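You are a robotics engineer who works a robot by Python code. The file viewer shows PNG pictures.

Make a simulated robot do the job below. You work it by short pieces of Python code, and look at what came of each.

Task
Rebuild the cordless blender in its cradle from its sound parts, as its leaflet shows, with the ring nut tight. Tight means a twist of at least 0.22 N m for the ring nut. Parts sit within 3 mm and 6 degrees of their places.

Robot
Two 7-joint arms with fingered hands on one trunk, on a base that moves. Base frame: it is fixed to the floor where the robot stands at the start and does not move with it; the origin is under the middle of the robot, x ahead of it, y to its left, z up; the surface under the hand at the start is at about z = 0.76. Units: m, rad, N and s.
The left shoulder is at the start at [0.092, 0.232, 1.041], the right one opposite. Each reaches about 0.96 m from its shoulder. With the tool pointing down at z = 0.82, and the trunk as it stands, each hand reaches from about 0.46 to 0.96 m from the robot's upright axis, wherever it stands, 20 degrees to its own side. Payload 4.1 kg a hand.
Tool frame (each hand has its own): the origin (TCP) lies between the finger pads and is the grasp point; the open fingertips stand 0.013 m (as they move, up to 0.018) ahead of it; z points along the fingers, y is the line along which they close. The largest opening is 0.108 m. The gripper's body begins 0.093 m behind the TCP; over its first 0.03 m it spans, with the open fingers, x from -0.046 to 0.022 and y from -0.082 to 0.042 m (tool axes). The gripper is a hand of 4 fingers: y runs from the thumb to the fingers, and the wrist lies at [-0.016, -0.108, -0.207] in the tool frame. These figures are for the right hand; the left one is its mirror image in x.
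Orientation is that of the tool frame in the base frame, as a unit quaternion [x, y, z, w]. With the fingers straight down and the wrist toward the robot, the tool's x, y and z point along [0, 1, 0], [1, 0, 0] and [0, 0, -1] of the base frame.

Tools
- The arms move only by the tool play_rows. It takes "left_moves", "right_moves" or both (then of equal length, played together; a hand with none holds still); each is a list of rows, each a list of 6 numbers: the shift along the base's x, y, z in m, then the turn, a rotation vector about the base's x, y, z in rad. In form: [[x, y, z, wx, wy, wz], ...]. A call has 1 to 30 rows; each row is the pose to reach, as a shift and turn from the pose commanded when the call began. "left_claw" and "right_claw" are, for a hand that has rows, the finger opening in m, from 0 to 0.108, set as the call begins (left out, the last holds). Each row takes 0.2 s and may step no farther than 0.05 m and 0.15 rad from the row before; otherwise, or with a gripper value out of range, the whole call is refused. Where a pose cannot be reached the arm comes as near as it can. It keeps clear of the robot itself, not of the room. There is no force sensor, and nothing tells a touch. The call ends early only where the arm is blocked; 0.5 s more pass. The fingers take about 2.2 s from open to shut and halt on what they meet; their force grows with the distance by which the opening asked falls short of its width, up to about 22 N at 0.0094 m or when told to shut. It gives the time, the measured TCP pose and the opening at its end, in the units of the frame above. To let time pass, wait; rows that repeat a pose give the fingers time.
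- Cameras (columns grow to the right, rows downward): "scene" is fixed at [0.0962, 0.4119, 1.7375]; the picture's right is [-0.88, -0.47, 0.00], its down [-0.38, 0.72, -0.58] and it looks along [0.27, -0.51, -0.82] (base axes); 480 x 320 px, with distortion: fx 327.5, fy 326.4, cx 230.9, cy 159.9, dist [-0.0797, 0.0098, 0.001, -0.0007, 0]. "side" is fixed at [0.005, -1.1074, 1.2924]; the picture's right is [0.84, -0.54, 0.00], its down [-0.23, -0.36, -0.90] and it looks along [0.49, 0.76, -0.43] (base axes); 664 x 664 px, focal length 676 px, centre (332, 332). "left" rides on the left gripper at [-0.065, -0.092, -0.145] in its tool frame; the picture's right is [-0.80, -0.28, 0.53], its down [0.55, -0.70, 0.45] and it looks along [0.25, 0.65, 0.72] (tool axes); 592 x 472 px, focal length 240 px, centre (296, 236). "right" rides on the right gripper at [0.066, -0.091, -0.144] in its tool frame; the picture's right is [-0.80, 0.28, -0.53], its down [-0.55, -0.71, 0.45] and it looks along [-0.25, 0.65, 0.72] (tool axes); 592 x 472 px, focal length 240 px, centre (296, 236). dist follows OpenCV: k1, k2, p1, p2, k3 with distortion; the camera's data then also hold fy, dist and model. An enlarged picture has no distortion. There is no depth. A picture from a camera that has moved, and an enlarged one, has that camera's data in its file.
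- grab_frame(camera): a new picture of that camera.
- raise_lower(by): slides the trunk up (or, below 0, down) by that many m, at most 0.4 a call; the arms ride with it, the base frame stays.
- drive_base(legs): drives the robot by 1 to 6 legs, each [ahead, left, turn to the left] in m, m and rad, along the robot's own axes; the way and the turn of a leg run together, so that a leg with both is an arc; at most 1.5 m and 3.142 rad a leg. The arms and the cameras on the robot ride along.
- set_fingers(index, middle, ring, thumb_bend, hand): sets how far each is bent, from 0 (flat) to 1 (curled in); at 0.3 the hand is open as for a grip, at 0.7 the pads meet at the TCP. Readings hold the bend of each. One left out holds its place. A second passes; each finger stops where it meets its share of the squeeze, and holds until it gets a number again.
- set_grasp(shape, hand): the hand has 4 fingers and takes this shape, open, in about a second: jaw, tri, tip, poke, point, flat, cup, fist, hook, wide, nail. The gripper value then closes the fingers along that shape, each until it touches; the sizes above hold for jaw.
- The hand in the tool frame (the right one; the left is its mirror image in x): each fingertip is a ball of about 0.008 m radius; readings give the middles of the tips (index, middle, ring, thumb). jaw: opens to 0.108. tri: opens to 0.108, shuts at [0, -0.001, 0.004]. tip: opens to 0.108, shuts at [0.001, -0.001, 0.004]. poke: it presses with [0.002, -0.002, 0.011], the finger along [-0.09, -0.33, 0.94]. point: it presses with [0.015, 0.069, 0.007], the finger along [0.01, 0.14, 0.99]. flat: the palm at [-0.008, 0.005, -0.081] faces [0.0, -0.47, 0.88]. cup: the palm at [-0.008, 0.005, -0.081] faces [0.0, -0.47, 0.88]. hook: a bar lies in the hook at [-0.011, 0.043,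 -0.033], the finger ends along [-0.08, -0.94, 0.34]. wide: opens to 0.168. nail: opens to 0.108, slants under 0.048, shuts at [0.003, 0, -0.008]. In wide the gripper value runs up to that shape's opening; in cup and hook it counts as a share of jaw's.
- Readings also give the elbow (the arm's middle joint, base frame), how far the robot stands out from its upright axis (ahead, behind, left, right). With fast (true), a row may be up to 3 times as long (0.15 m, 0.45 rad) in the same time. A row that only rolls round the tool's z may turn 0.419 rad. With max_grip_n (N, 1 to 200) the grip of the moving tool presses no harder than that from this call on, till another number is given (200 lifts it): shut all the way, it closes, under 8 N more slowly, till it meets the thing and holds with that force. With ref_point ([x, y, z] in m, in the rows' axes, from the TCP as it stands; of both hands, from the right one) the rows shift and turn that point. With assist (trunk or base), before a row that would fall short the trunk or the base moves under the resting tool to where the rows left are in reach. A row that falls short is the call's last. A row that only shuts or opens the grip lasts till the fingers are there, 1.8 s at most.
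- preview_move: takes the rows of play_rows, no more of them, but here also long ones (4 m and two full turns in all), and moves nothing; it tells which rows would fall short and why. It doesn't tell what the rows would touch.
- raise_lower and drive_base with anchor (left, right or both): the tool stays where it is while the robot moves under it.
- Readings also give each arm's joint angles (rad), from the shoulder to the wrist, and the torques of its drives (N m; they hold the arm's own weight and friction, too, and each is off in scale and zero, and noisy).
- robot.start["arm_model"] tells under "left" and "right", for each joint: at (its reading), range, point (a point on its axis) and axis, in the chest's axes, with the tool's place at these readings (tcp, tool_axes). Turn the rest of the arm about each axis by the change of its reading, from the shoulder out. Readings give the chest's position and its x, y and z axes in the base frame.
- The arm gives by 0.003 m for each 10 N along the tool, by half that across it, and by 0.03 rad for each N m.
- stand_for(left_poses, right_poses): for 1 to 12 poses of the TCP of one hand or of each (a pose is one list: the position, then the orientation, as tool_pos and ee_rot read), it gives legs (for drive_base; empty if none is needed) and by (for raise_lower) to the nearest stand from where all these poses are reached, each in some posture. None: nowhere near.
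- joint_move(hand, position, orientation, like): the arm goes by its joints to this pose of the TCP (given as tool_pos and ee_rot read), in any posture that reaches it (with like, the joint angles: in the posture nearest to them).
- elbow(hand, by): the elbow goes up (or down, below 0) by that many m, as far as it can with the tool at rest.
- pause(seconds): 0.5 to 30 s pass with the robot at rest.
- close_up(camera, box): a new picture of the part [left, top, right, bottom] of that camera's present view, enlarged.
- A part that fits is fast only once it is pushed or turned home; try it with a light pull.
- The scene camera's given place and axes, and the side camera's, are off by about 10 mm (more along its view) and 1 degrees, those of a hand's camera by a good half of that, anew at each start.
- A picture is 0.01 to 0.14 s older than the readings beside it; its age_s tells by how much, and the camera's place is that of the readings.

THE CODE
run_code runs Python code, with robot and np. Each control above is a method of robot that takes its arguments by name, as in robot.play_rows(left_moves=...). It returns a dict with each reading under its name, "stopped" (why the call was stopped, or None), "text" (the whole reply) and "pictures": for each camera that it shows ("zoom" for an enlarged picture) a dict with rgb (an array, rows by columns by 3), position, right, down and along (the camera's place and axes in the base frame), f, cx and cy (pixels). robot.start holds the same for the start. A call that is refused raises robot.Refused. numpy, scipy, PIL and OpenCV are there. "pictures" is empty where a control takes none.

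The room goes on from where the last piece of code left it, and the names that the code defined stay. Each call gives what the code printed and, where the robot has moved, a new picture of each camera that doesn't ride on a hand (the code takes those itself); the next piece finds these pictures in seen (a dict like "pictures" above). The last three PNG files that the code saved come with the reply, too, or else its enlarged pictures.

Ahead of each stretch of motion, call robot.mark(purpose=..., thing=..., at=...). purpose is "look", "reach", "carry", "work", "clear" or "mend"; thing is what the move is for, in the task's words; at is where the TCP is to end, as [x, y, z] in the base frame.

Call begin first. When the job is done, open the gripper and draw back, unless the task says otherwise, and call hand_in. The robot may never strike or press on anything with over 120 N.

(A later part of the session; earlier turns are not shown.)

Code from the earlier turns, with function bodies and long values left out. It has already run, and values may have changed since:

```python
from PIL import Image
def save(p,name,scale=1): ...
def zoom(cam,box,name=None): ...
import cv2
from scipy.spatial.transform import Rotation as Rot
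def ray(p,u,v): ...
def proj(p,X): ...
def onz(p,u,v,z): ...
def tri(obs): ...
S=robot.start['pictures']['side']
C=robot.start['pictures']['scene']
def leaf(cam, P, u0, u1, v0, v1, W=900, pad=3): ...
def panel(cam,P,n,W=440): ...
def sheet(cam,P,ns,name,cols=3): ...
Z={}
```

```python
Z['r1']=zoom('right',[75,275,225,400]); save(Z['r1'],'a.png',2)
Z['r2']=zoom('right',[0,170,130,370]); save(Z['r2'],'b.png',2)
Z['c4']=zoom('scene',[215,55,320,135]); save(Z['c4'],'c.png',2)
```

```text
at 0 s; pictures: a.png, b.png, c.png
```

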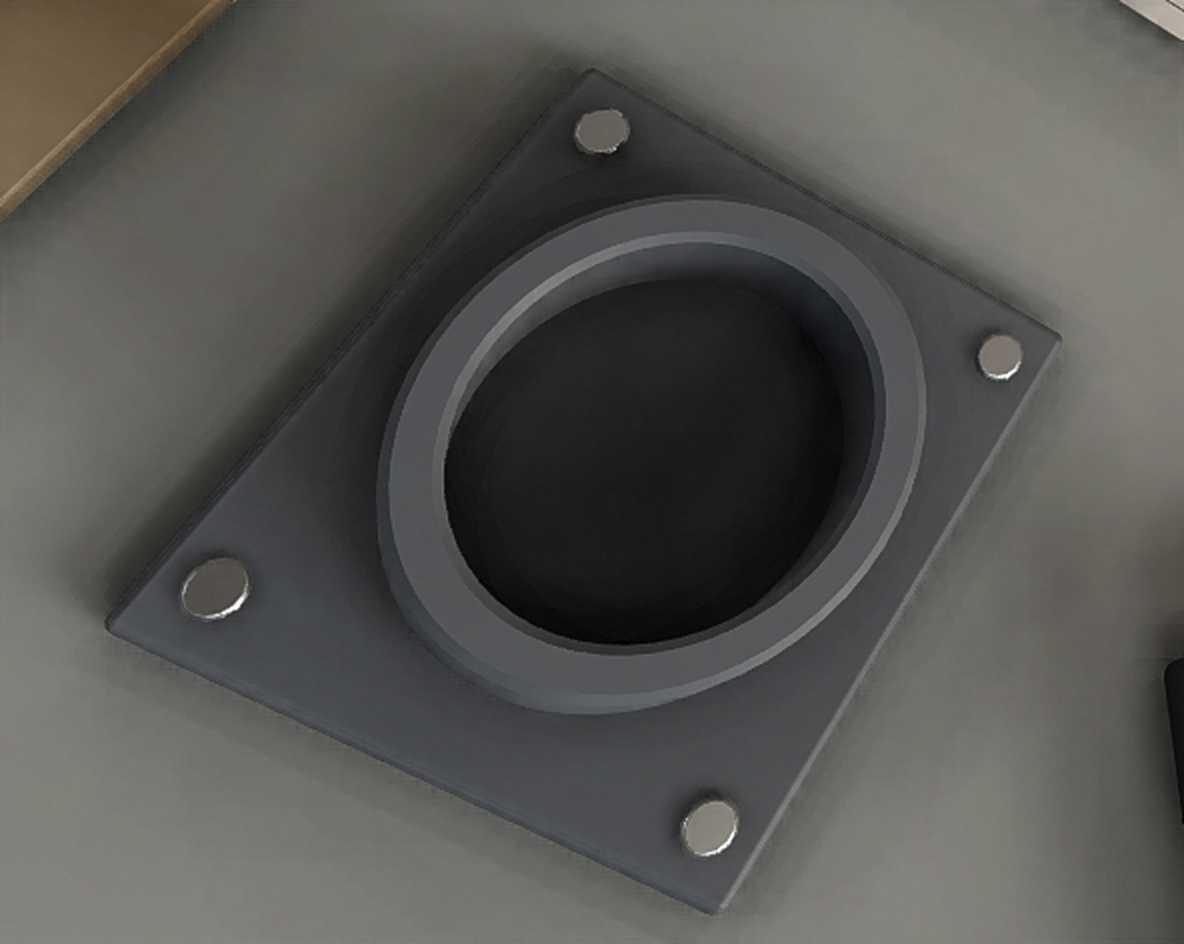

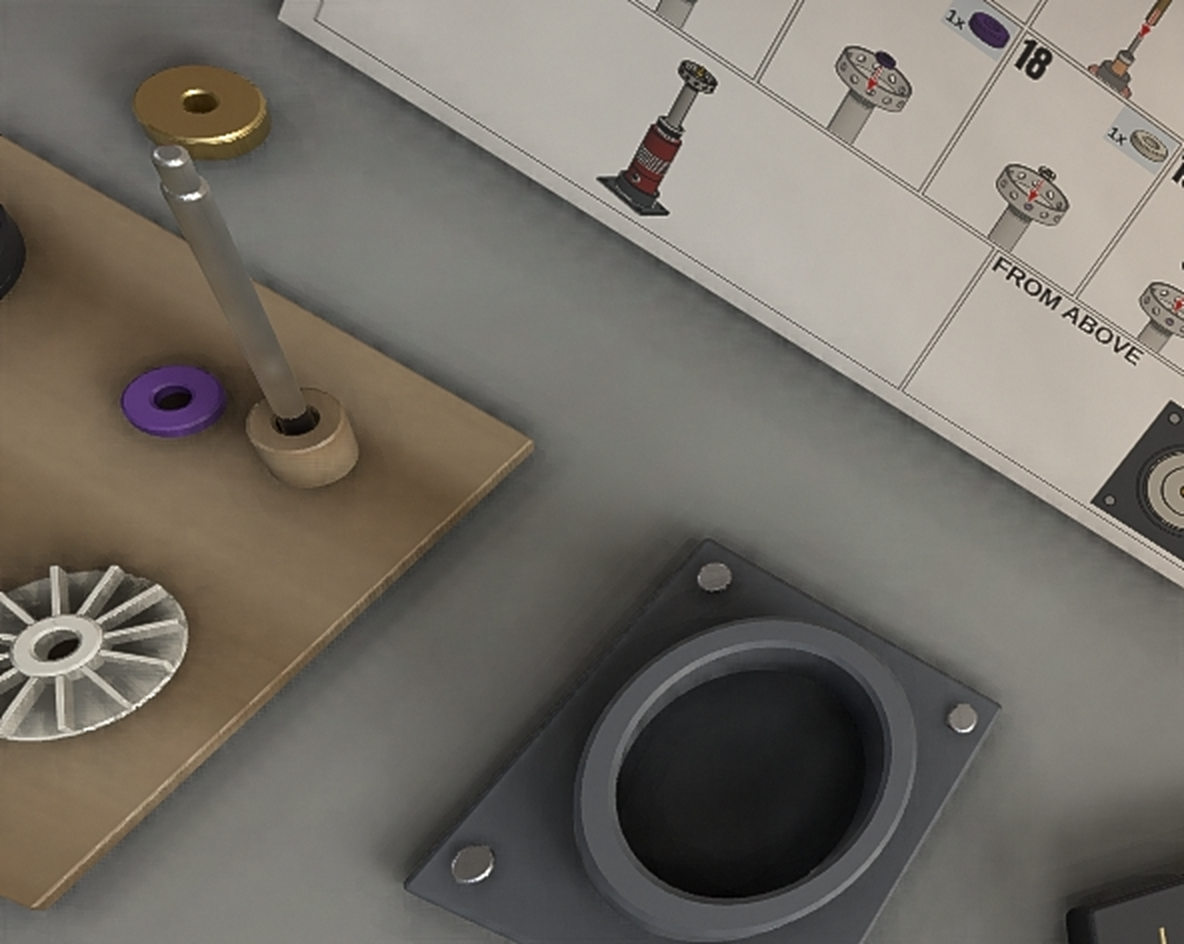

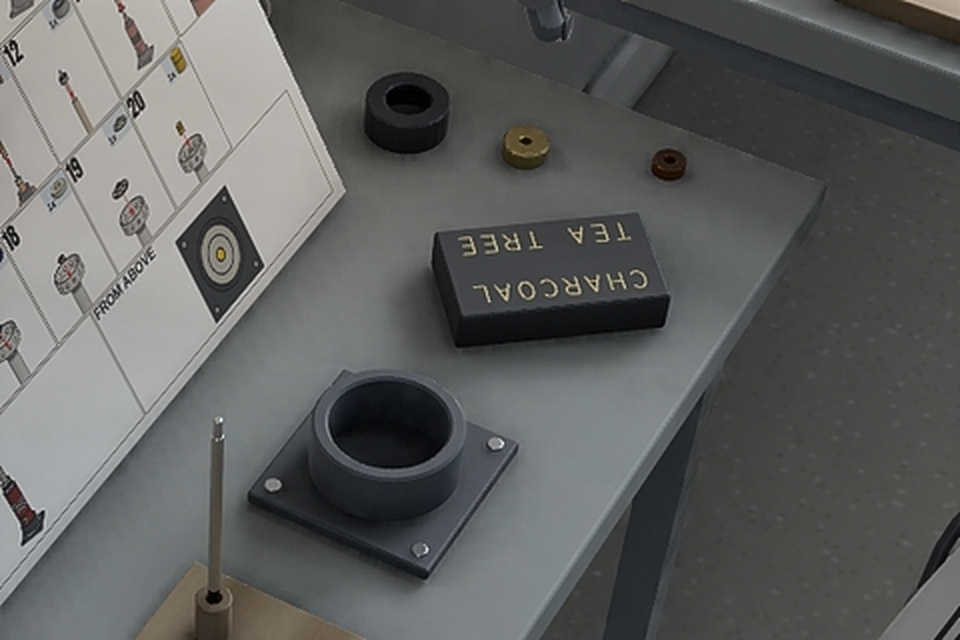

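```python
Z['l1']=zoom('left',[310,260,592,472]); save(Z['l1'],'a.png',2)
Z['c5']=zoom('scene',[115,125,205,200]); save(Z['c5'],'b.png',2)
Z['r3']=zoom('right',[240,360,380,472]); save(Z['r3'],'c.png',2)
```

```text
at 0 s; pictures: a.png, b.png, c.png
```

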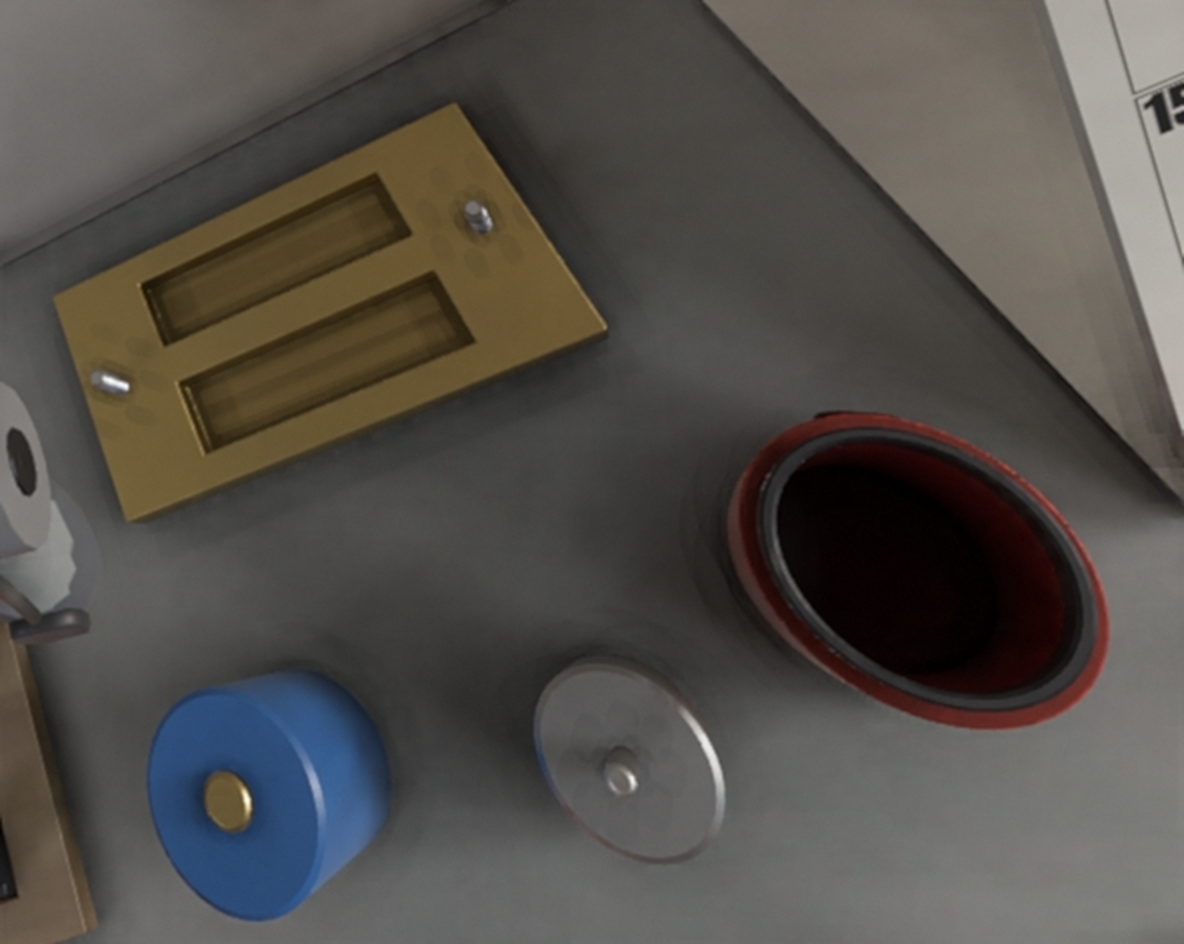

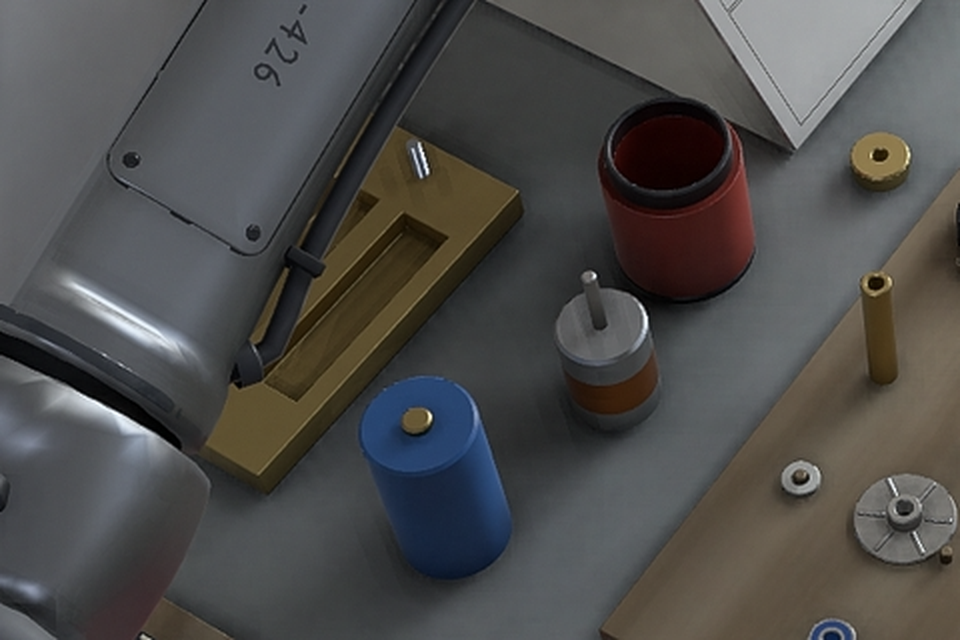

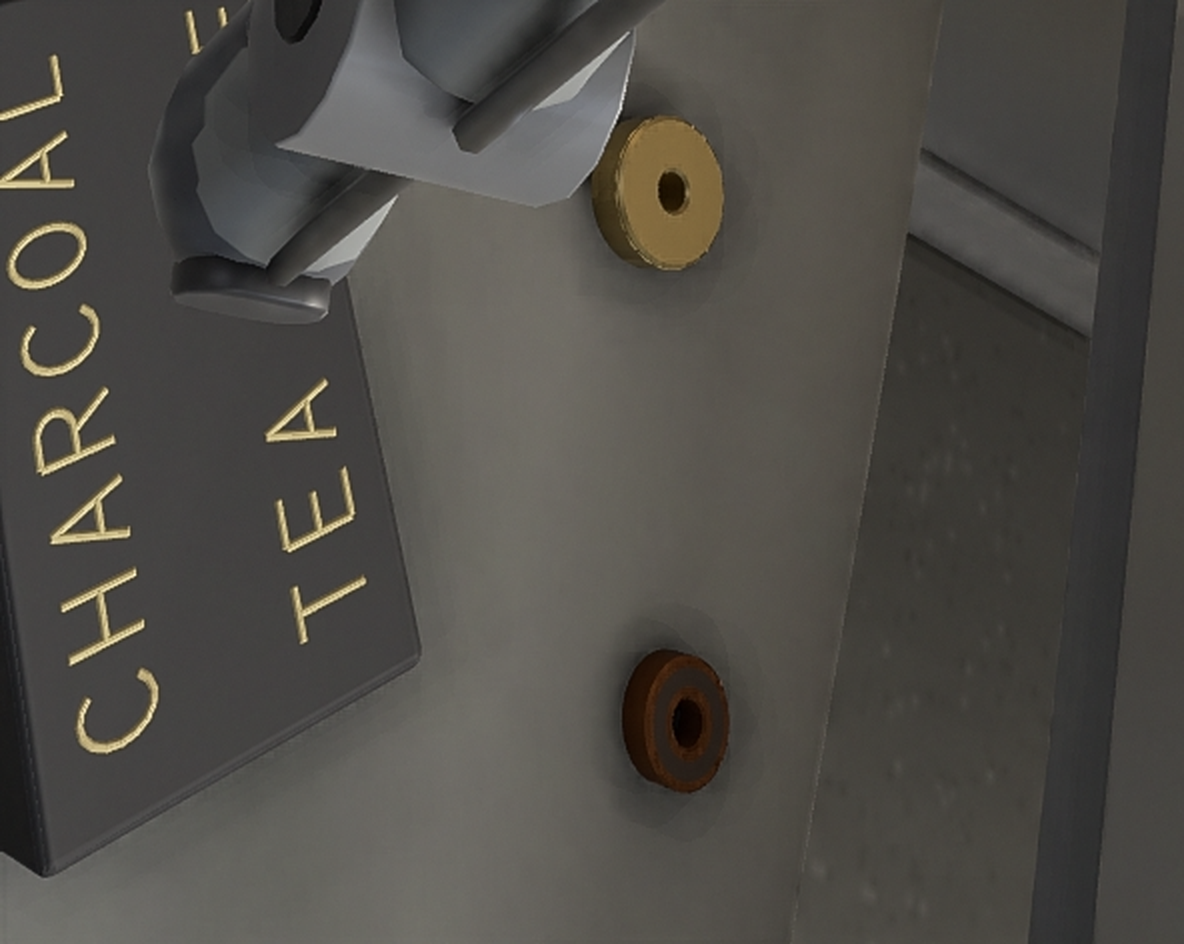

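```python
from scipy.optimize import least_squares
CAMOF={'s':'side','c':'scene','r':'right','l':'left'}
for k,p in Z.items(): p['cam']=CAMOF[k[0]]; p['pose']=p['cam']+'0'
CORR={c:np.zeros(6) for c in ['side','scene','left','right']}
def camRt(p,corr=None):
    c=CORR[p['cam']] if corr is None else corr
    R=np.array([p['right'],p['down'],p['along']]).T
    U,_,Vt=np.linalg.svd(R); R=U@Vt
    return R@Rot.from_rotvec(c[3:]).as_matrix(), np.array(p['position'])+R@c[:3]
def fix(p,corr=None):
    R,t=camRt(p,corr); q=dict(p); q['position']=t; q['right']=R[:,0]; q['down']=R[:,1]; q['along']=R[:,2]; return q
OBS=[]
def ob(name,*lst):
    for k,u,v in lst:
        s=1 if k[0]=='s' else 2
        OBS.append((name,k,u/s,v/s))
ob('bearA',('s1',188,154),('c2',441,427),('s4',526,637),('c3',713,1))
ob('wpeg',('s1',416,188),('c2',402,222),('c5',801,476))
ob('blade',('s1',282,218),('c2',533,263),('c5',904,508))
ob('cap',('s1',305,277),('c2',653,149),('c1',440,577))
ob('bearB',('s1',300,352),('c2',738,112),('c1',525,539))
ob('coup',('s1',344,281),('c1',571,402),('s2',41,268))
ob('spacer',('s1',485,77),('c1',283,406),('s2',177,74),('c5',876,282),('s5',34,350))
ob('opeg',('s1',440,488),('c1',660,335),('s2',132,468))
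ob('fan',('s1',575,578),('c1',721,200),('s2',261,553),('r2',57,645))
ob('seal',('s2',397,468),('c1',544,202),('r2',172,399))
ob('mount',('s2',286,350),('c1',451,325))
ob('brass1',('s2',513,335),('c1',288,245),('r2',199,101),('c5',880,154),('s5',385,622))
ob('scrA',('s6',98,284),('r1',215,588),('r2',473,863),('c4',420,549),('c1',856,38))
ob('scrB',('s6',256,453),('r1',709,827),('c4',495,443))
ob('scrC',('s6',555,352),('r1',999,356),('r2',962,717))
ob('scrD',('r1',602,131),('r2',714,576),('c4',273,485))
ob('shaft',('s2',449,30),('r2',170,155),('c4',219,420),('s5',318,302))
ob('batt',('s5',159,98),('l1',227,801),('c5',417,419))
ob('motor',('s5',230,188),('l1',621,778),('c5',589,276))
ob('brass2',('s3',96,393),('r3',673,192),('c4',525,141))
ob('rusty',('r3',688,722),('c4',669,160))
ob('nut',('s3',236,268),('c4',408,98))
ob('bd1',('s2',623,558),('r2',533,441),('c1',555,57),('s6',292,92),('c4',197,564))
ob('bd2',('r2',33,906),('c1',868,202))
ob('bd3',('s1',4,168),('c2',502,612),('s4',350,652))
ob('bd4',('s1',391,84),('c2',150,416))
ob('stud',('s5',458,155),('l1',474,209),('c5',413,145))
ob('mould',('s5',334,221),('l1',129,519),('c5',260,476))
ob('tube',('s4',175,133),('c3',370,437))
ob('lowh',('s5',399,292),('c5',667,147),('l1',928,567))
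PT={}
def bundle(extra=None,verbose=True):
    names=sorted({o[0] for o in OBS}); cams=['side','scene','left','right']
    poses=sorted({Z[o[1]]['pose'] for o in OBS if Z[o[1]]['cam'] in('left','right')})
    for n in names:
        if n not in PT: PT[n]=tri([(fix(Z[k]),u,v) for m,k,u,v in OBS if m==n])[0]
    keys=sorted({o[1] for o in OBS})
    grp={k:([names.index(o[0]) for o in OBS if o[1]==k],np.array([[o[2],o[3]] for o in OBS if o[1]==k])) for k in keys}
    x0=np.concatenate([CORR[c] for c in cams]+[np.zeros(6*len(poses))]+[PT[n] for n in names])
    n0=24+6*len(poses)
    def res(x,det=False):
        P=x[n0:].reshape(-1,3); r=[];D={}
        for k in keys:
            p=Z[k]; c=x[6*cams.index(p['cam']):][:6]
            if p['pose'] in poses: c=c+x[24+6*poses.index(p['pose']):][:6]
            e=proj(fix(p,c),P[grp[k][0]])-grp[k][1]; D[k]=e
            r.append(e.ravel()/0.8)
        if det: return D
        for i,c in enumerate(cams):
            s=1 if i<2 else .55
            r.append(x[6*i:6*i+6]/(np.array([.006,.006,.01,.01,.01,.01])*s))
        for i in range(len(poses)): r.append(x[24+6*i:30+6*i]/np.array([.0003]*3+[.001]*3))
        g=lambda n:P[names.index(n)]
        for grpn in (['scrA','scrB','scrC','scrD'],['bd1','bd2','bd3','bd4'],['bearA','bearB'],['brass1','brass2']):
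            z=np.array([g(n)[2] for n in grpn]); r.append((z-z.mean())/.0002)
        if extra: r.append(extra(g))
        return np.concatenate(r)
    s=least_squares(res,x0,loss='soft_l1',x_scale=1e-3)
    for i,c in enumerate(cams): CORR[c]=s.x[6*i:6*i+6]
    for i,n in enumerate(names): PT[n]=s.x[n0+3*i:n0+3*i+3]
    D=res(s.x,True)
    if verbose:
        for c in cams: print(c,np.round(CORR[c],4))
        for i,p in enumerate(poses): print(p,np.round(s.x[24+6*i:30+6*i]*1e3,2))
        for k in keys:
            for i,e in zip(grp[k][0],D[k]):
                if np.linalg.norm(e)>1.8: print('  big',k,names[i],np.round(e,1))
        print('rms',np.sqrt(np.mean(np.concatenate([d.ravel() for d in D.values()])**2)))
    return s
np.set_printoptions(suppress=True,precision=4,linewidth=160)
s=bundle()
for n,v in PT.items(): print(n,v)
```

```text
side [ 0.0009 -0.0032 -0.0019  0.0015 -0.0081  0.0038]
scene [-0.0006 -0.0001  0.0023 -0.0052  0.0064 -0.0062]
left [ 0.0007  0.0054  0.0064  0.001   0.0007 -0.0018]
right [ 0.0033 -0.0006 -0.002  -0.0099 -0.0044  0.0067]
left0 [ 0.01  0.02  0.01  0.03  0.02 -0.06]
right0 [ 0.02 -0.01 -0.01 -0.16 -0.11  0.14]
  big c5 stud [14.4  1.4]
  big l1 stud [-0.2 62.4]
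  big s5 stud [56.7 -0.3]
rms 6.215128102096076
batt [0.5762 0.0293 0.85  ]
bd1 [ 0.4798 -0.3357  0.7722]
bd2 [ 0.3496 -0.3293  0.772 ]
bd3 [0.3669 0.0474 0.772 ]
bd4 [0.4975 0.0423 0.7721]
bearA [0.4126 0.0064 0.7812]
bearB [ 0.3863 -0.1396  0.7812]
blade [ 0.4166 -0.0572  0.7828]
brass1 [ 0.5188 -0.2116  0.7758]
brass2 [ 0.4609 -0.7002  0.7758]
cap [ 0.4016 -0.1097  0.7884]
coup [ 0.3875 -0.1731  0.8166]
fan [ 0.3921 -0.297   0.7825]
lowh [ 0.5706 -0.1334  0.8382]
motor [ 0.5564 -0.0565  0.8499]
mould [0.653  0.0525 0.7831]
mount [ 0.4488 -0.202   0.786 ]
nut [ 0.5301 -0.6896  0.7857]
opeg [ 0.3844 -0.2344  0.7817]
rusty [ 0.3845 -0.7278  0.7724]
scrA [ 0.385  -0.3946  0.7744]
scrB [ 0.381  -0.4785  0.7743]
scrC [ 0.465  -0.4823  0.7743]
scrD [ 0.4688 -0.3985  0.7743]
seal [ 0.4478 -0.2695  0.7787]
shaft [ 0.4515 -0.3     0.9188]
spacer [ 0.46   -0.1145  0.8387]
stud [ 0.6441 -0.0816  0.8508]
tube [0.4011 0.2921 0.881 ]
wpeg [ 0.4626 -0.0523  0.7793]
at 0 s; pictures: none, as the robot has not moved
```

```python
OBS=[o for o in OBS if o[0]!='stud']; PT.pop('stud')
s=bundle()
for n,v in PT.items(): print(n,v)
def rad_at(k,cxy,u,v,s=1):
    # distance of pixel ray from the vertical axis at cxy, and height of nearest approach
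    o,d=ray(fix(Z[k]),u/s,v/s); dd=d[:2]; t=(np.array(cxy[:2])-o[:2])@dd/(dd@dd); X=o+t*d
    return np.linalg.norm(X[:2]-cxy[:2]),X[2]
def zfront(k,cxy,r,u,v,s=1,back=False):
    o,d=ray(fix(Z[k]),u/s,v/s); dd=d[:2]; oc=o[:2]-cxy[:2]
    a=dd@dd;b=2*oc@dd;c=oc@oc-r*r; t=(-b+(1 if back else -1)*np.sqrt(max(b*b-4*a*c,0)))/(2*a); return (o+t*d)[2]
def dims(n,k,L,R,*fr,c=None):
    c=PT[n] if c is None else c
    r=(rad_at(k,c,*L)[0]+rad_at(k,c,*R)[0])/2
    print(n,'dia %.1f'%(2e3*r),'z front',[round(zfront(k,c,r,*f),4) for f in fr])
dims('lowh','s5',(303,400),(501,400),(402,365),(404,552))
dims('lowh','s5',(312,300),(487,300),(400,325),(400,356))
dims('batt','s5',(92,130),(229,130),(160,130),(165,359))
dims('motor','s5',(175,320),(296,320),(235,317),(240,460))
dims('motor','s5',(222,230),(241,230),(232,291))
dims('mount','s2',(208,380),(366,380),(287,386),(288,427))
dims('fan','s2',(191,580),(334,580),(263,620))
dims('fan','s2',(236,553),(287,553),(262,567))
dims('coup','s1',(317,350),(381,350),(345,294),(355,436))
dims('spacer','s1',(471,180),(513,180),(486,85),(498,291))
dims('bearA','s1',(158,165),(220,165),(188,167),(189,189))
dims('wpeg','s1',(391,202),(444,202),(417,208),(418,217))
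dims('blade','s1',(215,243),(353,243),(284,276))
dims('blade','s1',(260,230),(305,230),(282,227),(283,250))
dims('cap','s1',(282,295),(328,295),(305,287),(306,333))
dims('opeg','s1',(391,492),(490,492),(441,521))
dims('opeg','s1',(400,520),(486,512),(443,538))
dims('opeg','s1',(408,489),(472,489),(441,503))
dims('seal','s2',(365,475),(430,475),(397,484),(398,500))
dims('shaft','s2',(443,200),(464,200),(451,70),(459,425))
dims('shaft','s2',(441,45),(458,45))
dims('shaft','s2',(450,438),(471,438))
dims('shaft','s2',(429,490),(495,490),(461,463),(464,543))
dims('tube','s4',(160,270),(229,270),(181,172),(213,430))
dims('tube','s4',(151,148),(201,148),(176,140))
dims('tube','s4',(163,425),(262,420),(213,436),(214,443))
dims('nut','s3',(155,290),(315,290),(233,320),(230,365))
dims('nut','s3',(194,266),(280,270))
cr=np.mean([PT['scr'+a] for a in 'ABCD'],0); print(cr)
dims('cr','s6',(166,270),(479,270),(323,307),(325,408),c=cr)
dims('cr','s6',(199,222),(446,218),(323,286),c=cr)
```

```text
side [ 0.0007 -0.0025 -0.0005  0.0018 -0.008   0.0041]
scene [ 0.0003 -0.0006  0.0017 -0.006   0.0054 -0.0056]
left [ 0.0002  0.0039  0.0058  0.0001  0.0011 -0.0009]
right [ 0.0029 -0.0003 -0.0014 -0.0095 -0.0047  0.0074]
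left0 [ 0.    0.02  0.01  0.    0.04 -0.03]
right0 [ 0.02 -0.   -0.   -0.16 -0.12  0.15]
rms 0.37089030290647096
batt [0.5766 0.0297 0.8494]
bd1 [ 0.48   -0.3353  0.7716]
bd2 [ 0.3497 -0.329   0.7714]
bd3 [0.3673 0.0478 0.7714]
bd4 [0.4978 0.0426 0.7715]
bearA [0.4129 0.0067 0.7806]
bearB [ 0.3866 -0.1394  0.7806]
blade [ 0.4169 -0.0569  0.7822]
brass1 [ 0.519  -0.2113  0.7752]
brass2 [ 0.4609 -0.6996  0.7751]
cap [ 0.4018 -0.1094  0.7878]
coup [ 0.3878 -0.1729  0.8161]
fan [ 0.3923 -0.2967  0.782 ]
lowh [ 0.5707 -0.1337  0.8378]
motor [ 0.5566 -0.0566  0.8493]
mould [0.6535 0.0529 0.7825]
mount [ 0.449  -0.2017  0.7854]
nut [ 0.5301 -0.689   0.785 ]
opeg [ 0.3847 -0.2342  0.7811]
rusty [ 0.3845 -0.7272  0.7717]
scrA [ 0.3852 -0.3943  0.7738]
scrB [ 0.3811 -0.4781  0.7737]
scrC [ 0.465  -0.4819  0.7737]
scrD [ 0.4689 -0.3982  0.7738]
seal [ 0.448  -0.2693  0.7781]
shaft [ 0.4516 -0.2998  0.9182]
spacer [ 0.4603 -0.1144  0.8381]
tube [0.4016 0.2925 0.8803]
wpeg [ 0.4629 -0.052   0.7787]
lowh dia 59.5 z front [np.float64(0.827), np.float64(0.7665)]
lowh dia 52.0 z front [np.float64(0.838), np.float64(0.8282)]
batt dia 44.7 z front [np.float64(0.8463), np.float64(0.7661)]
motor dia 37.8 z front [np.float64(0.8141), np.float64(0.7657)]
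motor dia 5.9 z front [np.float64(0.8162)]
mount dia 45.4 z front [np.float64(0.7856), np.float64(0.7725)]
fan dia 37.4 z front [np.float64(0.7727)]
fan dia 13.3 z front [np.float64(0.7815)]
coup dia 17.2 z front [np.float64(0.8161), np.float64(0.7731)]
spacer dia 12.1 z front [np.float64(0.8383), np.float64(0.7728)]
bearA dia 18.9 z front [np.float64(0.7801), np.float64(0.7727)]
wpeg dia 16.0 z front [np.float64(0.7757), np.float64(0.7727)]
blade dia 40.7 z front [np.float64(0.7726)]
blade dia 13.2 z front [np.float64(0.7823), np.float64(0.7747)]
cap dia 13.0 z front [np.float64(0.7877), np.float64(0.7731)]
opeg dia 25.7 z front [np.float64(0.7785)]
opeg dia 22.5 z front [np.float64(0.7726)]
opeg dia 16.6 z front [np.float64(0.7813)]
seal dia 17.9 z front [np.float64(0.7781), np.float64(0.7731)]
shaft dia 5.4 z front [np.float64(0.9081), np.float64(0.8057)]
shaft dia 4.3 z front []
shaft dia 5.6 z front []
shaft dia 17.7 z front [np.float64(0.7975), np.float64(0.7731)]
tube dia 24.8 z front [np.float64(0.869), np.float64(0.768)]
tube dia 17.7 z front [np.float64(0.8802)]
tube dia 36.4 z front [np.float64(0.7678), np.float64(0.7649)]
nut dia 48.0 z front [np.float64(0.7835), np.float64(0.7661)]
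nut dia 25.9 z front []
[ 0.4251 -0.4381  0.7738]
cr dia 77.7 z front [np.float64(0.8024), np.float64(0.7736)]
cr dia 61.0 z front [np.float64(0.8029)]
at 0 s; pictures: none, as the robot has not moved
```

```python
am=robot.start['arm_model']
import pprint; pprint.pprint(am,width=180)
def Rdown(yaw=0,tiltx=0,tilty=0):
    R0_=np.array([[0,1,0],[1,0,0],[0,0,-1.]]).T
    return Rot.from_euler('z',yaw,degrees=True).as_matrix()@R0_@Rot.from_euler('y',tilty,degrees=True).as_matrix()@Rot.from_euler('x',tiltx,degrees=True).as_matrix()
def pose(p,R): return [float(a) for a in p]+[float(a) for a in Rot.from_matrix(R).as_quat()]
Zs=fix(Z['s3']); print('guard',onz(Zs,532,130,0.797), 'upper',onz(fix(Z['s4']),404,105,0.885))
rp=[pose(p,Rdown(0)) for p in [(0.413,0.007,0.78),(0.387,-0.14,0.78),(0.392,-0.297,0.78),(0.425,-0.438,0.83),(0.425,-0.438,1.15),(0.53,-0.689,0.78),(0.66,-0.69,0.79)]]
lp=[pose((0.5,0.27,0.86),Rdown(0)),pose((0.4,0.29,0.86),Rdown(0)),pose((0.425,-0.438,0.93),Rdown(-45)),pose((0.425,-0.438,1.22),Rdown(-45)),pose((0.425,-0.438,0.83),Rdown(-45))]
print(robot.stand_for(left_poses=lp,right_poses=rp)['text'])
```

```text
{'left': {'at': [1.66138, 0.58486, -1.04685, 1.72439, 1.12452, -1.71985, 1.39574],
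          'axis': [[0.001, -0.9558, -0.2939],
                   [-0.0937, -0.2927, 0.9516],
                   [-0.9552, -0.2431, -0.1688],
                   [0.2215, -0.2092, -0.9525],
                   [-0.0479, 0.9732, -0.2248],
                   [-0.783, -0.1763, -0.5965],
                   [-0.6062, 0.0014, 0.7953]],
          'point': [[0.0666, 0.1674, 0.0002],
                    [0.0882, 0.234, 0.0229],
                    [0.1979, 0.2619, 0.0422],
                    [0.4601, 0.2972, 0.0955],
                    [0.4959, 0.1974, 0.1257],
                    [0.5577, -0.0096, 0.2151],
                    [0.591, -0.0097, 0.1713]],
          'range': [[-1.15192, 2.96706], [-0.40143, 2.56563], [-2.56563, 2.56563], [0.03491, 2.51327], [-2.86234, 2.86234], [-2.00713, 2.00713], [-3.00197, 3.00197]],
          'slides': [False, False, False, False, False, False, False],
          'tcp': [0.667, -0.0262, 0.0088],
          'tool_axes': [[-0.0009, 1.0, -0.0024], [1.0, 0.0009, 0.0055], [0.0055, -0.0024, -1.0]]},
 'right': {'at': [0.3098, 2.56441, -0.74683, 1.97571, -0.35797, 0.50719, 2.63178],
           'axis': [[-0.001, -0.9548, 0.2971],
                    [-0.9514, -0.0906, -0.2942],
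                    [-0.1976, -0.5532, 0.8093],
                    [0.4731, 0.6692, 0.573],
                    [0.867, -0.238, -0.4379],
                    [0.3883, 0.8734, 0.294],
                    [0.6061, -0.0017, -0.7954]],
           'point': [[0.0666, -0.164, 0.0008],
                     [0.0732, -0.2372, 0.0019],
                     [0.0505, -0.3008, 0.0949],
                     [0.0247, -0.4647, 0.3077],
                     [0.1212, -0.5121, 0.2833],
                     [0.3411, -0.5086, 0.2042],
                     [0.3744, -0.5087, 0.1604]],
           'range': [[-1.15192, 2.96706], [-0.40143, 2.56563], [-2.56563, 2.56563], [0.03491, 2.51327], [-2.86234, 2.86234], [-2.00713, 2.00713], [-3.00197, 3.00197]],
           'slides': [False, False, False, False, False, False, False],
           'tcp': [0.4504, -0.4928, -0.0023],
           'tool_axes': [[0.0001, 1.0, -0.0021], [1.0, -0.0001, 0.0053], [0.0053, -0.0021, -1.0]]}}
guard [ 0.6545 -0.7014  0.797 ] upper [0.4802 0.2647 0.885 ]
legs: [[0.0, -0.225, 0.0]]
by: 0.0
at 0 s; pictures: scene, side
```

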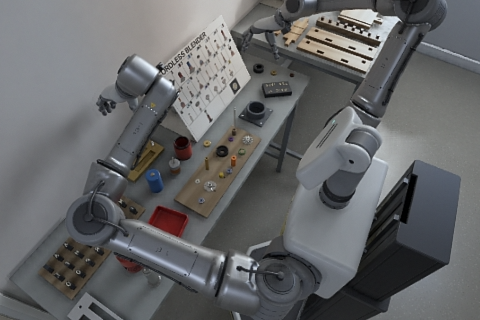

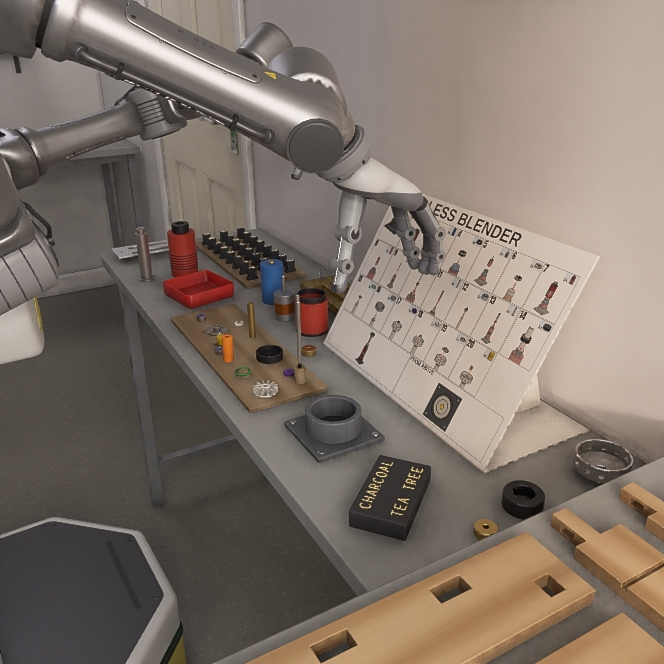

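```python
ARM={h:{k:np.array(v,float) for k,v in am[h].items() if k!='slides'} for h in ('left','right')}
def rodr(a,t):
    K=np.array([[0,-a[2],a[1]],[a[2],0,-a[0]],[-a[1],a[0],0]]); return np.eye(3)+np.sin(t)*K+(1-np.cos(t))*K@K
def fk(h,q):
    A=ARM[h]; R=np.eye(3); t=np.zeros(3); ax=[];pt=[]
    for i in range(7):
        a=A['axis'][i]/np.linalg.norm(A['axis'][i]); p=A['point'][i]
        ax.append(R@a); pt.append(R@p+t)
        Ri=rodr(a,q[i]-A['at'][i]); t=t+R@(p-Ri@p); R=R@Ri
    return R@A['tcp']+t, R@A['tool_axes'].T, np.array(ax), np.array(pt)
def ik(h,p,Rt,q0,iters=60,center=0.0):
    A=ARM[h]; q=np.array(q0,float); lo,hi=A['range'].T; mid=(lo+hi)/2
    for it in range(iters):
        x,R,ax,pt=fk(h,q); e=np.r_[p-x,0.3*cv2.Rodrigues(Rt@R.T)[0].ravel()]
        J=np.vstack([np.cross(ax,x-pt).T,0.3*ax.T])
        Ji=J.T@np.linalg.inv(J@J.T+1e-4*np.eye(6))
        g=-(1/(hi-q+.05)**2-1/(q-lo+.05)**2)*center*(it<iters-10)
        dq=Ji@e+np.clip((np.eye(7)-Ji@J)@g,-.1,.1)
        dq*=min(1,0.3/max(np.abs(dq).max(),1e-9)); q=np.clip(q+dq,lo,hi)
        if center==0 and np.linalg.norm(e)<1e-5: break
    return q,np.linalg.norm(e),np.minimum(q-lo,hi-q).min(),pt
def evalstand(chest,h,lst):
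    out=[]
    for p,R in lst:
        q,e,m,pt=ik(h,np.array(p)-chest,R,ARM[h]['at'],center=0.03)
        out.append('%s%.2f'%('X' if e>1e-3 else '',m))
    return out
RP=[((0.413,0.007,0.78),Rdown(30)),((0.387,-0.14,0.78),Rdown(0)),((0.392,-0.297,0.78),Rdown(0)),((0.425,-0.438,0.83),Rdown(0)),((0.425,-0.438,0.97),Rdown(0)),((0.425,-0.438,1.12),Rdown(0)),((0.425,-0.438,0.97),Rdown(60)),((0.425,-0.438,0.97),Rdown(-45)),((0.53,-0.689,0.78),Rdown(0)),((0.655,-0.70,0.79),Rdown(0))]
LP=[((0.48,0.265,0.86),Rdown(0)),((0.4,0.29,0.86),Rdown(0)),((0.425,-0.438,0.93),Rdown(-45)),((0.425,-0.438,1.22),Rdown(-45)),((0.425,-0.438,0.83),Rdown(-45)),((0.57,-0.134,0.83),Rdown(0))]
for ch in [(0,0,1.017),(0,0,1.2),(0,-0.22,1.017),(0,-0.22,1.2),(-0.1,-0.22,1.017),(-0.1,-0.22,1.15),(-0.15,-0.22,1.15),(-0.1,-0.22,1.3)]:
    print(ch,evalstand(np.array(ch),'right',RP),evalstand(np.array(ch),'left',LP))
```

```text
(0, 0, 1.017) ['X0.00', 'X0.00', 'X0.00', '0.16', '0.00', 'X0.00', '0.48', 'X0.00', '0.56', 'X0.00'] ['X0.00', 'X0.00', '0.26', 'X0.07', '0.18', '0.59']
(0, 0, 1.2) ['X0.00', 'X0.00', 'X0.00', 'X0.00', '0.17', '0.03', '0.58', 'X0.00', '0.87', 'X0.00'] ['0.07', 'X0.00', '0.11', '0.30', '0.00', '0.54']
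(0, -0.22, 1.017) ['X0.00', 'X0.00', 'X0.00', 'X0.00', 'X0.00', 'X0.00', '0.33', 'X0.00', '0.36', '0.03'] ['0.17', '0.17', '0.39', '0.62', '0.39', '0.19']
(0, -0.22, 1.2) ['X0.00', 'X0.00', 'X0.00', 'X0.00', 'X0.00', 'X0.00', '0.18', 'X0.00', 'X0.00', 'X0.00'] ['0.34', '0.37', '0.45', '0.49', '0.57', '0.40']
(-0.1, -0.22, 1.017) ['X0.00', 'X0.00', 'X0.00', '0.07', 'X0.00', 'X0.00', '0.17', 'X0.00', '0.09', 'X0.00'] ['0.43', '0.26', '0.64', '0.63', '0.63', '0.53']
(-0.1, -0.22, 1.15) ['X0.00', 'X0.00', 'X0.00', 'X0.00', '0.03', 'X0.00', '0.09', 'X0.00', 'X0.00', 'X0.00'] ['0.49', '0.35', '0.65', '0.79', '0.64', '0.64']
(-0.15, -0.22, 1.15) ['X0.00', 'X0.00', 'X0.00', 'X0.00', 'X0.00', 'X0.00', '0.01', 'X0.00', 'X0.00', 'X0.00'] ['0.63', '0.46', '0.71', '0.79', '0.63', '0.76']
(-0.1, -0.22, 1.3) ['X0.00', 'X0.00', 'X0.00', 'X0.00', 'X0.00', '0.03', 'X0.00', 'X0.00', 'X0.00', 'X0.00'] ['0.73', '0.61', '0.60', '0.64', '0.51', '0.84']
at 0 s; pictures: none, as the robot has not moved
```

```python
rng=np.random.default_rng(0)
def allik(h,p,R,chest,n=14):
    lo,hi=ARM[h]['range'].T; S_=[]
    for i in range(n):
        q,e,m,pt=ik(h,np.array(p)-chest,R,lo+(hi-lo)*rng.uniform(.15,.85,7),center=0.03,iters=70)
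        if e<1e-3 and not any(np.abs(q-s[1]).max()<.25 for s in S_): S_.append((m,q,pt[3]+chest,pt[5]+chest))
    return sorted(S_,key=lambda s:-s[0])
for ch in [(0,0,1.017),(-0.12,-0.2,1.1)]:
  for p,R in [RP[1],RP[3],RP[5],RP[9]]:
    print(ch,p)
    for s in allik('right',p,R,np.array(ch)): print('   %.2f'%s[0],np.round(s[1],2),np.round(s[2],2),np.round(s[3],2))
```

```text
(0, 0, 1.017) (0.387, -0.14, 0.78)
(0, 0, 1.017) (0.425, -0.438, 0.83)
   0.36 [-0.51  1.56  0.58  2.15 -1.79  1.05 -2.64] [ 0.03 -0.62  1.03] [ 0.32 -0.45  1.04]
   0.32 [ 0.54  2.13 -0.86  2.2  -1.66  0.5  -2.52] [ 0.06 -0.57  1.2 ] [ 0.32 -0.45  1.04]
   0.30 [ 2.01  0.24  2.13  2.21 -1.19 -1.46 -2.08] [ 0.44 -0.19  1.19] [ 0.32 -0.45  1.04]
   0.04 [ 2.93  1.39  2.49  2.25 -0.59 -0.19  2.7 ] [ 0.13 -0.51  1.31] [ 0.32 -0.45  1.04]
   0.02 [-0.89  1.66  0.68  2.5   0.98 -0.91  1.  ] [ 0.02 -0.61  1.08] [ 0.32 -0.45  1.04]
(0, 0, 1.017) (0.425, -0.438, 1.12)
   0.45 [ 2.46  0.18  1.8   1.86 -1.76 -1.56 -1.5 ] [ 0.33 -0.12  1.33] [ 0.32 -0.45  1.33]
   0.35 [-0.12  1.8   0.94  2.16  1.82 -1.6   0.74] [ 0.08 -0.61  1.13] [ 0.32 -0.45  1.33]
   0.30 [ 1.16  2.13 -0.52  2.22  1.96 -1.31  0.65] [ 0.02 -0.57  1.2 ] [ 0.32 -0.45  1.33]
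   0.26 [2.5  0.15 1.75 2.26 1.34 1.51 1.28] [ 0.31 -0.11  1.34] [ 0.32 -0.45  1.33]
(0, 0, 1.017) (0.655, -0.7, 0.79)
   1.10 [ 0.75  1.42 -0.72  1.18  1.6  -0.91 -0.11] [ 0.23 -0.59  1.01] [ 0.55 -0.72  1.  ]
   0.94 [ 0.62  1.29 -0.37  1.17  1.39 -1.07 -0.13] [ 0.23 -0.58  0.96] [ 0.55 -0.72  1.  ]
   0.64 [ 0.61  1.02  0.13  1.13  0.98 -1.37 -0.27] [ 0.27 -0.54  0.89] [ 0.55 -0.72  1.  ]
   0.62 [ 1.1   1.47 -1.57  0.8  -0.65  0.74  2.38] [ 0.25 -0.58  1.05] [ 0.55 -0.72  1.  ]
   0.49 [ 0.8   1.38 -0.83  0.73 -1.18  0.93  2.51] [ 0.24 -0.58  1.  ] [ 0.55 -0.72  1.  ]
   0.48 [1.42 0.62 2.08 1.14 2.19 1.38 1.53] [ 0.44 -0.39  1.02] [ 0.55 -0.72  1.  ]
   0.47 [ 0.66  1.2  -0.14  0.71 -1.76  1.16  2.53] [ 0.25 -0.57  0.95] [ 0.55 -0.72  1.  ]
(-0.12, -0.2, 1.1) (0.387, -0.14, 0.78)
   0.35 [ 1.46  0.46 -1.75  2.16  0.67 -1.54  2.17] [ 0.35 -0.48  1.08] [ 0.28 -0.16  0.99]
   0.13 [ 0.39 -0.2  -0.77  1.93 -0.39 -1.87  0.72] [ 0.1  -0.33  0.76] [ 0.28 -0.16  0.99]
   0.06 [ 0.28 -0.32 -0.36  2.09  2.67  1.82 -2.94] [ 0.07 -0.3   0.76] [ 0.28 -0.16  0.99]
(-0.12, -0.2, 1.1) (0.425, -0.438, 0.83)
   0.38 [ 1.28  1.3  -1.36  2.13 -2.23  1.11 -1.82] [ 0.19 -0.74  1.15] [ 0.32 -0.45  1.04]
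   0.13 [ 0.62  1.07 -0.81  2.39  0.58 -1.52  1.26] [ 0.15 -0.74  0.96] [ 0.32 -0.45  1.04]
   0.11 [ 0.98  1.28 -1.31  2.4   0.58 -1.27  1.54] [ 0.17 -0.76  1.08] [ 0.32 -0.45  1.04]
   0.06 [ 0.5  -0.3   0.23  2.21 -0.33 -1.94 -0.27] [ 0.14 -0.32  0.79] [ 0.32 -0.45  1.04]
(-0.12, -0.2, 1.1) (0.425, -0.438, 1.12)
   0.58 [ 1.78  1.44 -1.24  1.93 -1.6   1.39 -2.21] [ 0.15 -0.74  1.27] [ 0.32 -0.45  1.33]
   0.19 [-0.67  2.37  1.07  2.2   1.6  -1.05  1.26] [ 0.07 -0.7   1.35] [ 0.32 -0.45  1.33]
   0.18 [ 1.63  1.44 -1.08  2.33  1.46 -1.47  1.3 ] [ 0.15 -0.74  1.25] [ 0.32 -0.45  1.33]
(-0.12, -0.2, 1.1) (0.655, -0.7, 0.79)
   1.22 [ 1.    1.12 -1.13  1.25  1.23 -0.75  0.46] [ 0.21 -0.73  1.05] [ 0.55 -0.72  1.  ]
   1.13 [ 0.88  1.05 -0.86  1.23  1.11 -0.88  0.38] [ 0.2  -0.72  1.02] [ 0.55 -0.72  1.  ]
   0.91 [ 0.75  0.87 -0.43  1.2   0.89 -1.09  0.21] [ 0.21 -0.69  0.95] [ 0.55 -0.72  1.  ]
   0.59 [ 1.25  0.19  1.41  0.91 -0.56 -1.24 -0.84] [ 0.33 -0.46  1.  ] [ 0.55 -0.72  1.  ]
   0.52 [1.4  0.19 2.04 1.2  2.34 1.14 1.74] [ 0.34 -0.44  1.04] [ 0.55 -0.72  1.  ]
at 0 s; pictures: none, as the robot has not moved
```

```python
QR=np.array([1.2,0.9,-1.1,1.6,1.1,-1.2,0.9])
def ev(chest,h,lst):
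    out=[]
    for p,R in lst:
        q,e,m,pt=ik(h,np.array(p)-chest,R,ARM[h]['at'] if h=='left' else QR,center=0.03,iters=45)
        out.append('  X ' if e>1e-3 else '%.2f'%m)
    return ' '.join(out)
cx,cy=0.425,-0.438
LP=[((0.48,0.265,0.86),Rdown(-10)),((0.4,0.29,0.86),Rdown(-10)),((0.57,-0.134,0.82),Rdown(0)),((0.413,0.007,0.78),Rdown(-45)),((0.413,0.007,0.78),Rdown(-45,0,-25)),((0.387,-0.14,0.78),Rdown(-45)),((0.387,-0.14,0.78),Rdown(-45,0,-25)),((0.392,-0.297,0.78),Rdown(-45)),
 ((cx,cy,0.83),Rdown(-50)),((cx,cy,0.83),Rdown(-90)),((cx,cy,0.97),Rdown(-50)),((cx,cy,0.97),Rdown(-50,0,-25)),((cx,cy,1.1),Rdown(-50,0,-25)),((cx,cy,1.1),Rdown(-50)),((cx,cy,1.2),Rdown(-50))]
RP=[((0.53,-0.689,0.78),Rdown(20,0,33)),((0.53,-0.689,0.78),Rdown(60,0,33)),((0.655,-0.70,0.79),Rdown(0)),((cx,cy,1.1),Rdown(60,0,33)),((cx,cy,0.96),Rdown(100,0,33)),((cx,cy,0.96),Rdown(60,0,33)),((cx,cy,0.96),Rdown(20,0,33)),((cx,cy,0.96),Rdown(-10,0,33)),((cx,cy,1.1),Rdown(50))]
print(Rdown(-50,0,-25),Rdown(60,0,33))
for ch in [(0,0,1.017),(0,-0.22,1.1),(-0.1,-0.22,1.017),(-0.1,-0.22,1.15),(-0.15,-0.22,1.1),(-0.1,-0.3,1.1),(-0.15,-0.3,1.017),(-0.15,-0.3,1.15),(-0.2,-0.25,1.1)]:
    print('%-22s'%str(ch),ev(np.array(ch),'left',LP),'|',ev(np.array(ch),'right',RP))
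```

```text
[[ 0.6943  0.6428 -0.3237]
 [ 0.5826 -0.766  -0.2717]
 [-0.4226  0.     -0.9063]] [[-0.7263  0.5    -0.4717]
 [ 0.4193  0.866   0.2723]
 [ 0.5446  0.     -0.8387]]
(0, 0, 1.017)            X    X  0.59   X  0.02 0.14 0.16 0.46 0.20 0.22 0.29 0.40 0.42 0.30   X  | 0.27   X  1.10 0.16 0.13 0.33 0.35 0.16 0.45
(0, -0.22, 1.1)        0.25 0.32 0.26 0.06 0.13 0.00 0.18 0.12 0.45 0.54 0.38 0.39 0.46 0.47 0.64 | 0.83 0.45 0.73 0.39 0.42 0.28   X    X  0.02
(-0.1, -0.22, 1.017)   0.47 0.31 0.53 0.11 0.35 0.05 0.19 0.25 0.64 0.75 0.67 0.72 0.88 0.78 0.66 | 0.84 0.20 1.05 0.44 0.25 0.61 0.24 0.00 0.43
(-0.1, -0.22, 1.15)    0.52 0.38 0.65 0.26 0.48 0.22 0.34 0.42 0.65 0.68 0.63 0.69 0.72 0.67 0.80 | 0.90   X  1.19 0.60 0.39 0.61 0.21 0.08 0.22
(-0.15, -0.22, 1.1)    0.63 0.45 0.74 0.33 0.58 0.27 0.42 0.48 0.68 0.67 0.77 0.81 0.84 0.81 0.76 | 0.80   X  1.08 0.50 0.27 0.65 0.36 0.13 0.43
(-0.1, -0.3, 1.1)      0.66 0.52 0.54 0.24 0.53 0.12 0.28 0.22 0.50 0.64 0.44 0.52 0.60 0.53 0.70 | 0.97 0.43 0.99 0.63 0.41 0.53 0.14   X  0.24
(-0.15, -0.3, 1.017)   0.82 0.65 0.66 0.32 0.64 0.16 0.37 0.27 0.59 0.79 0.64 0.74 0.82 0.77 0.65 | 0.93 0.23 1.00 0.50 0.25 0.67 0.32 0.11 0.54
(-0.15, -0.3, 1.15)    0.85 0.67 0.78 0.45 0.77 0.32 0.50 0.44 0.70 0.83 0.59 0.70 0.73 0.63 0.76 | 1.01   X  1.17 0.66 0.37 0.73 0.30 0.13 0.34
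(-0.2, -0.25, 1.1)     0.87 0.66 0.82 0.50 0.81 0.40 0.60 0.58 0.72 0.68 0.80 0.82 0.84 0.84 0.74 | 0.77   X  0.76 0.49 0.20 0.63 0.50 0.26 0.59
at 0 s; pictures: none, as the robot has not moved
```

```python
C['cam']='scene';S['cam']='side'
Cf=fix(C);Sf=fix(S)
print(tri([(Cf,365,78),(Sf,250,660)]))
for uv in [(365,78),(300,52),(243,30)]: print('table2 edge',onz(Cf,*uv,0.8),onz(Cf,*uv,0.85))
for uv in [(480,0),(480,60),(480,160),(480,320),(430,40),(480,65),(300,160),(280,175)]: print('floor',uv,onz(Cf,*uv,0))
im=cv2.resize(C['rgb'],None,fx=2.5,fy=2.5,interpolation=cv2.INTER_CUBIC).copy()
for c,col in [((0,0),(0,255,0)),((-0.18,-0.26),(255,0,0))]:
    P=np.array([[c[0]+a,c[1]+b,0.02] for a,b in [(.3,.3),(.3,-.3),(-.3,-.3),(-.3,.3)]])
    cv2.polylines(im,[(proj(Cf,P)*2.5).astype(np.int32)],True,col,1)
Image.fromarray(im).save('a.png')
r=robot.grab_frame(camera='right'); save(r['pictures']['right'],'b.png',1.5)
p=zoom('scene',[220,0,400,120]); save(p,'c.png',2)
```

```text
(array([ 0.113 , -0.7722,  0.853 ]), [array([-5.4, -3.5]), array([-33.3,  17. ])])
table2 edge [ 0.0869 -0.8323  0.8   ] [ 0.0874 -0.7659  0.85  ]
table2 edge [ 0.4012 -0.8613  0.8   ] [ 0.385  -0.7934  0.85  ]
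table2 edge [ 0.7109 -0.8902  0.8   ] [ 0.6781 -0.8208  0.85  ]
floor (480, 0) [-0.7676 -3.9038 -0.    ]
floor (480, 60) [-0.7987 -2.6915  0.    ]
floor (480, 160) [-0.8496 -1.4747  0.    ]
floor (480, 320) [-0.934  -0.3875 -0.    ]
floor (430, 40) [-0.3393 -2.7512  0.    ]
floor (480, 65) [-0.8012 -2.6121  0.    ]
floor (300, 160) [ 0.2567 -0.8784  0.    ]
floor (280, 175) [ 0.3266 -0.7099 -0.    ]
at 0 s; pictures: a.png, b.png, c.png
```

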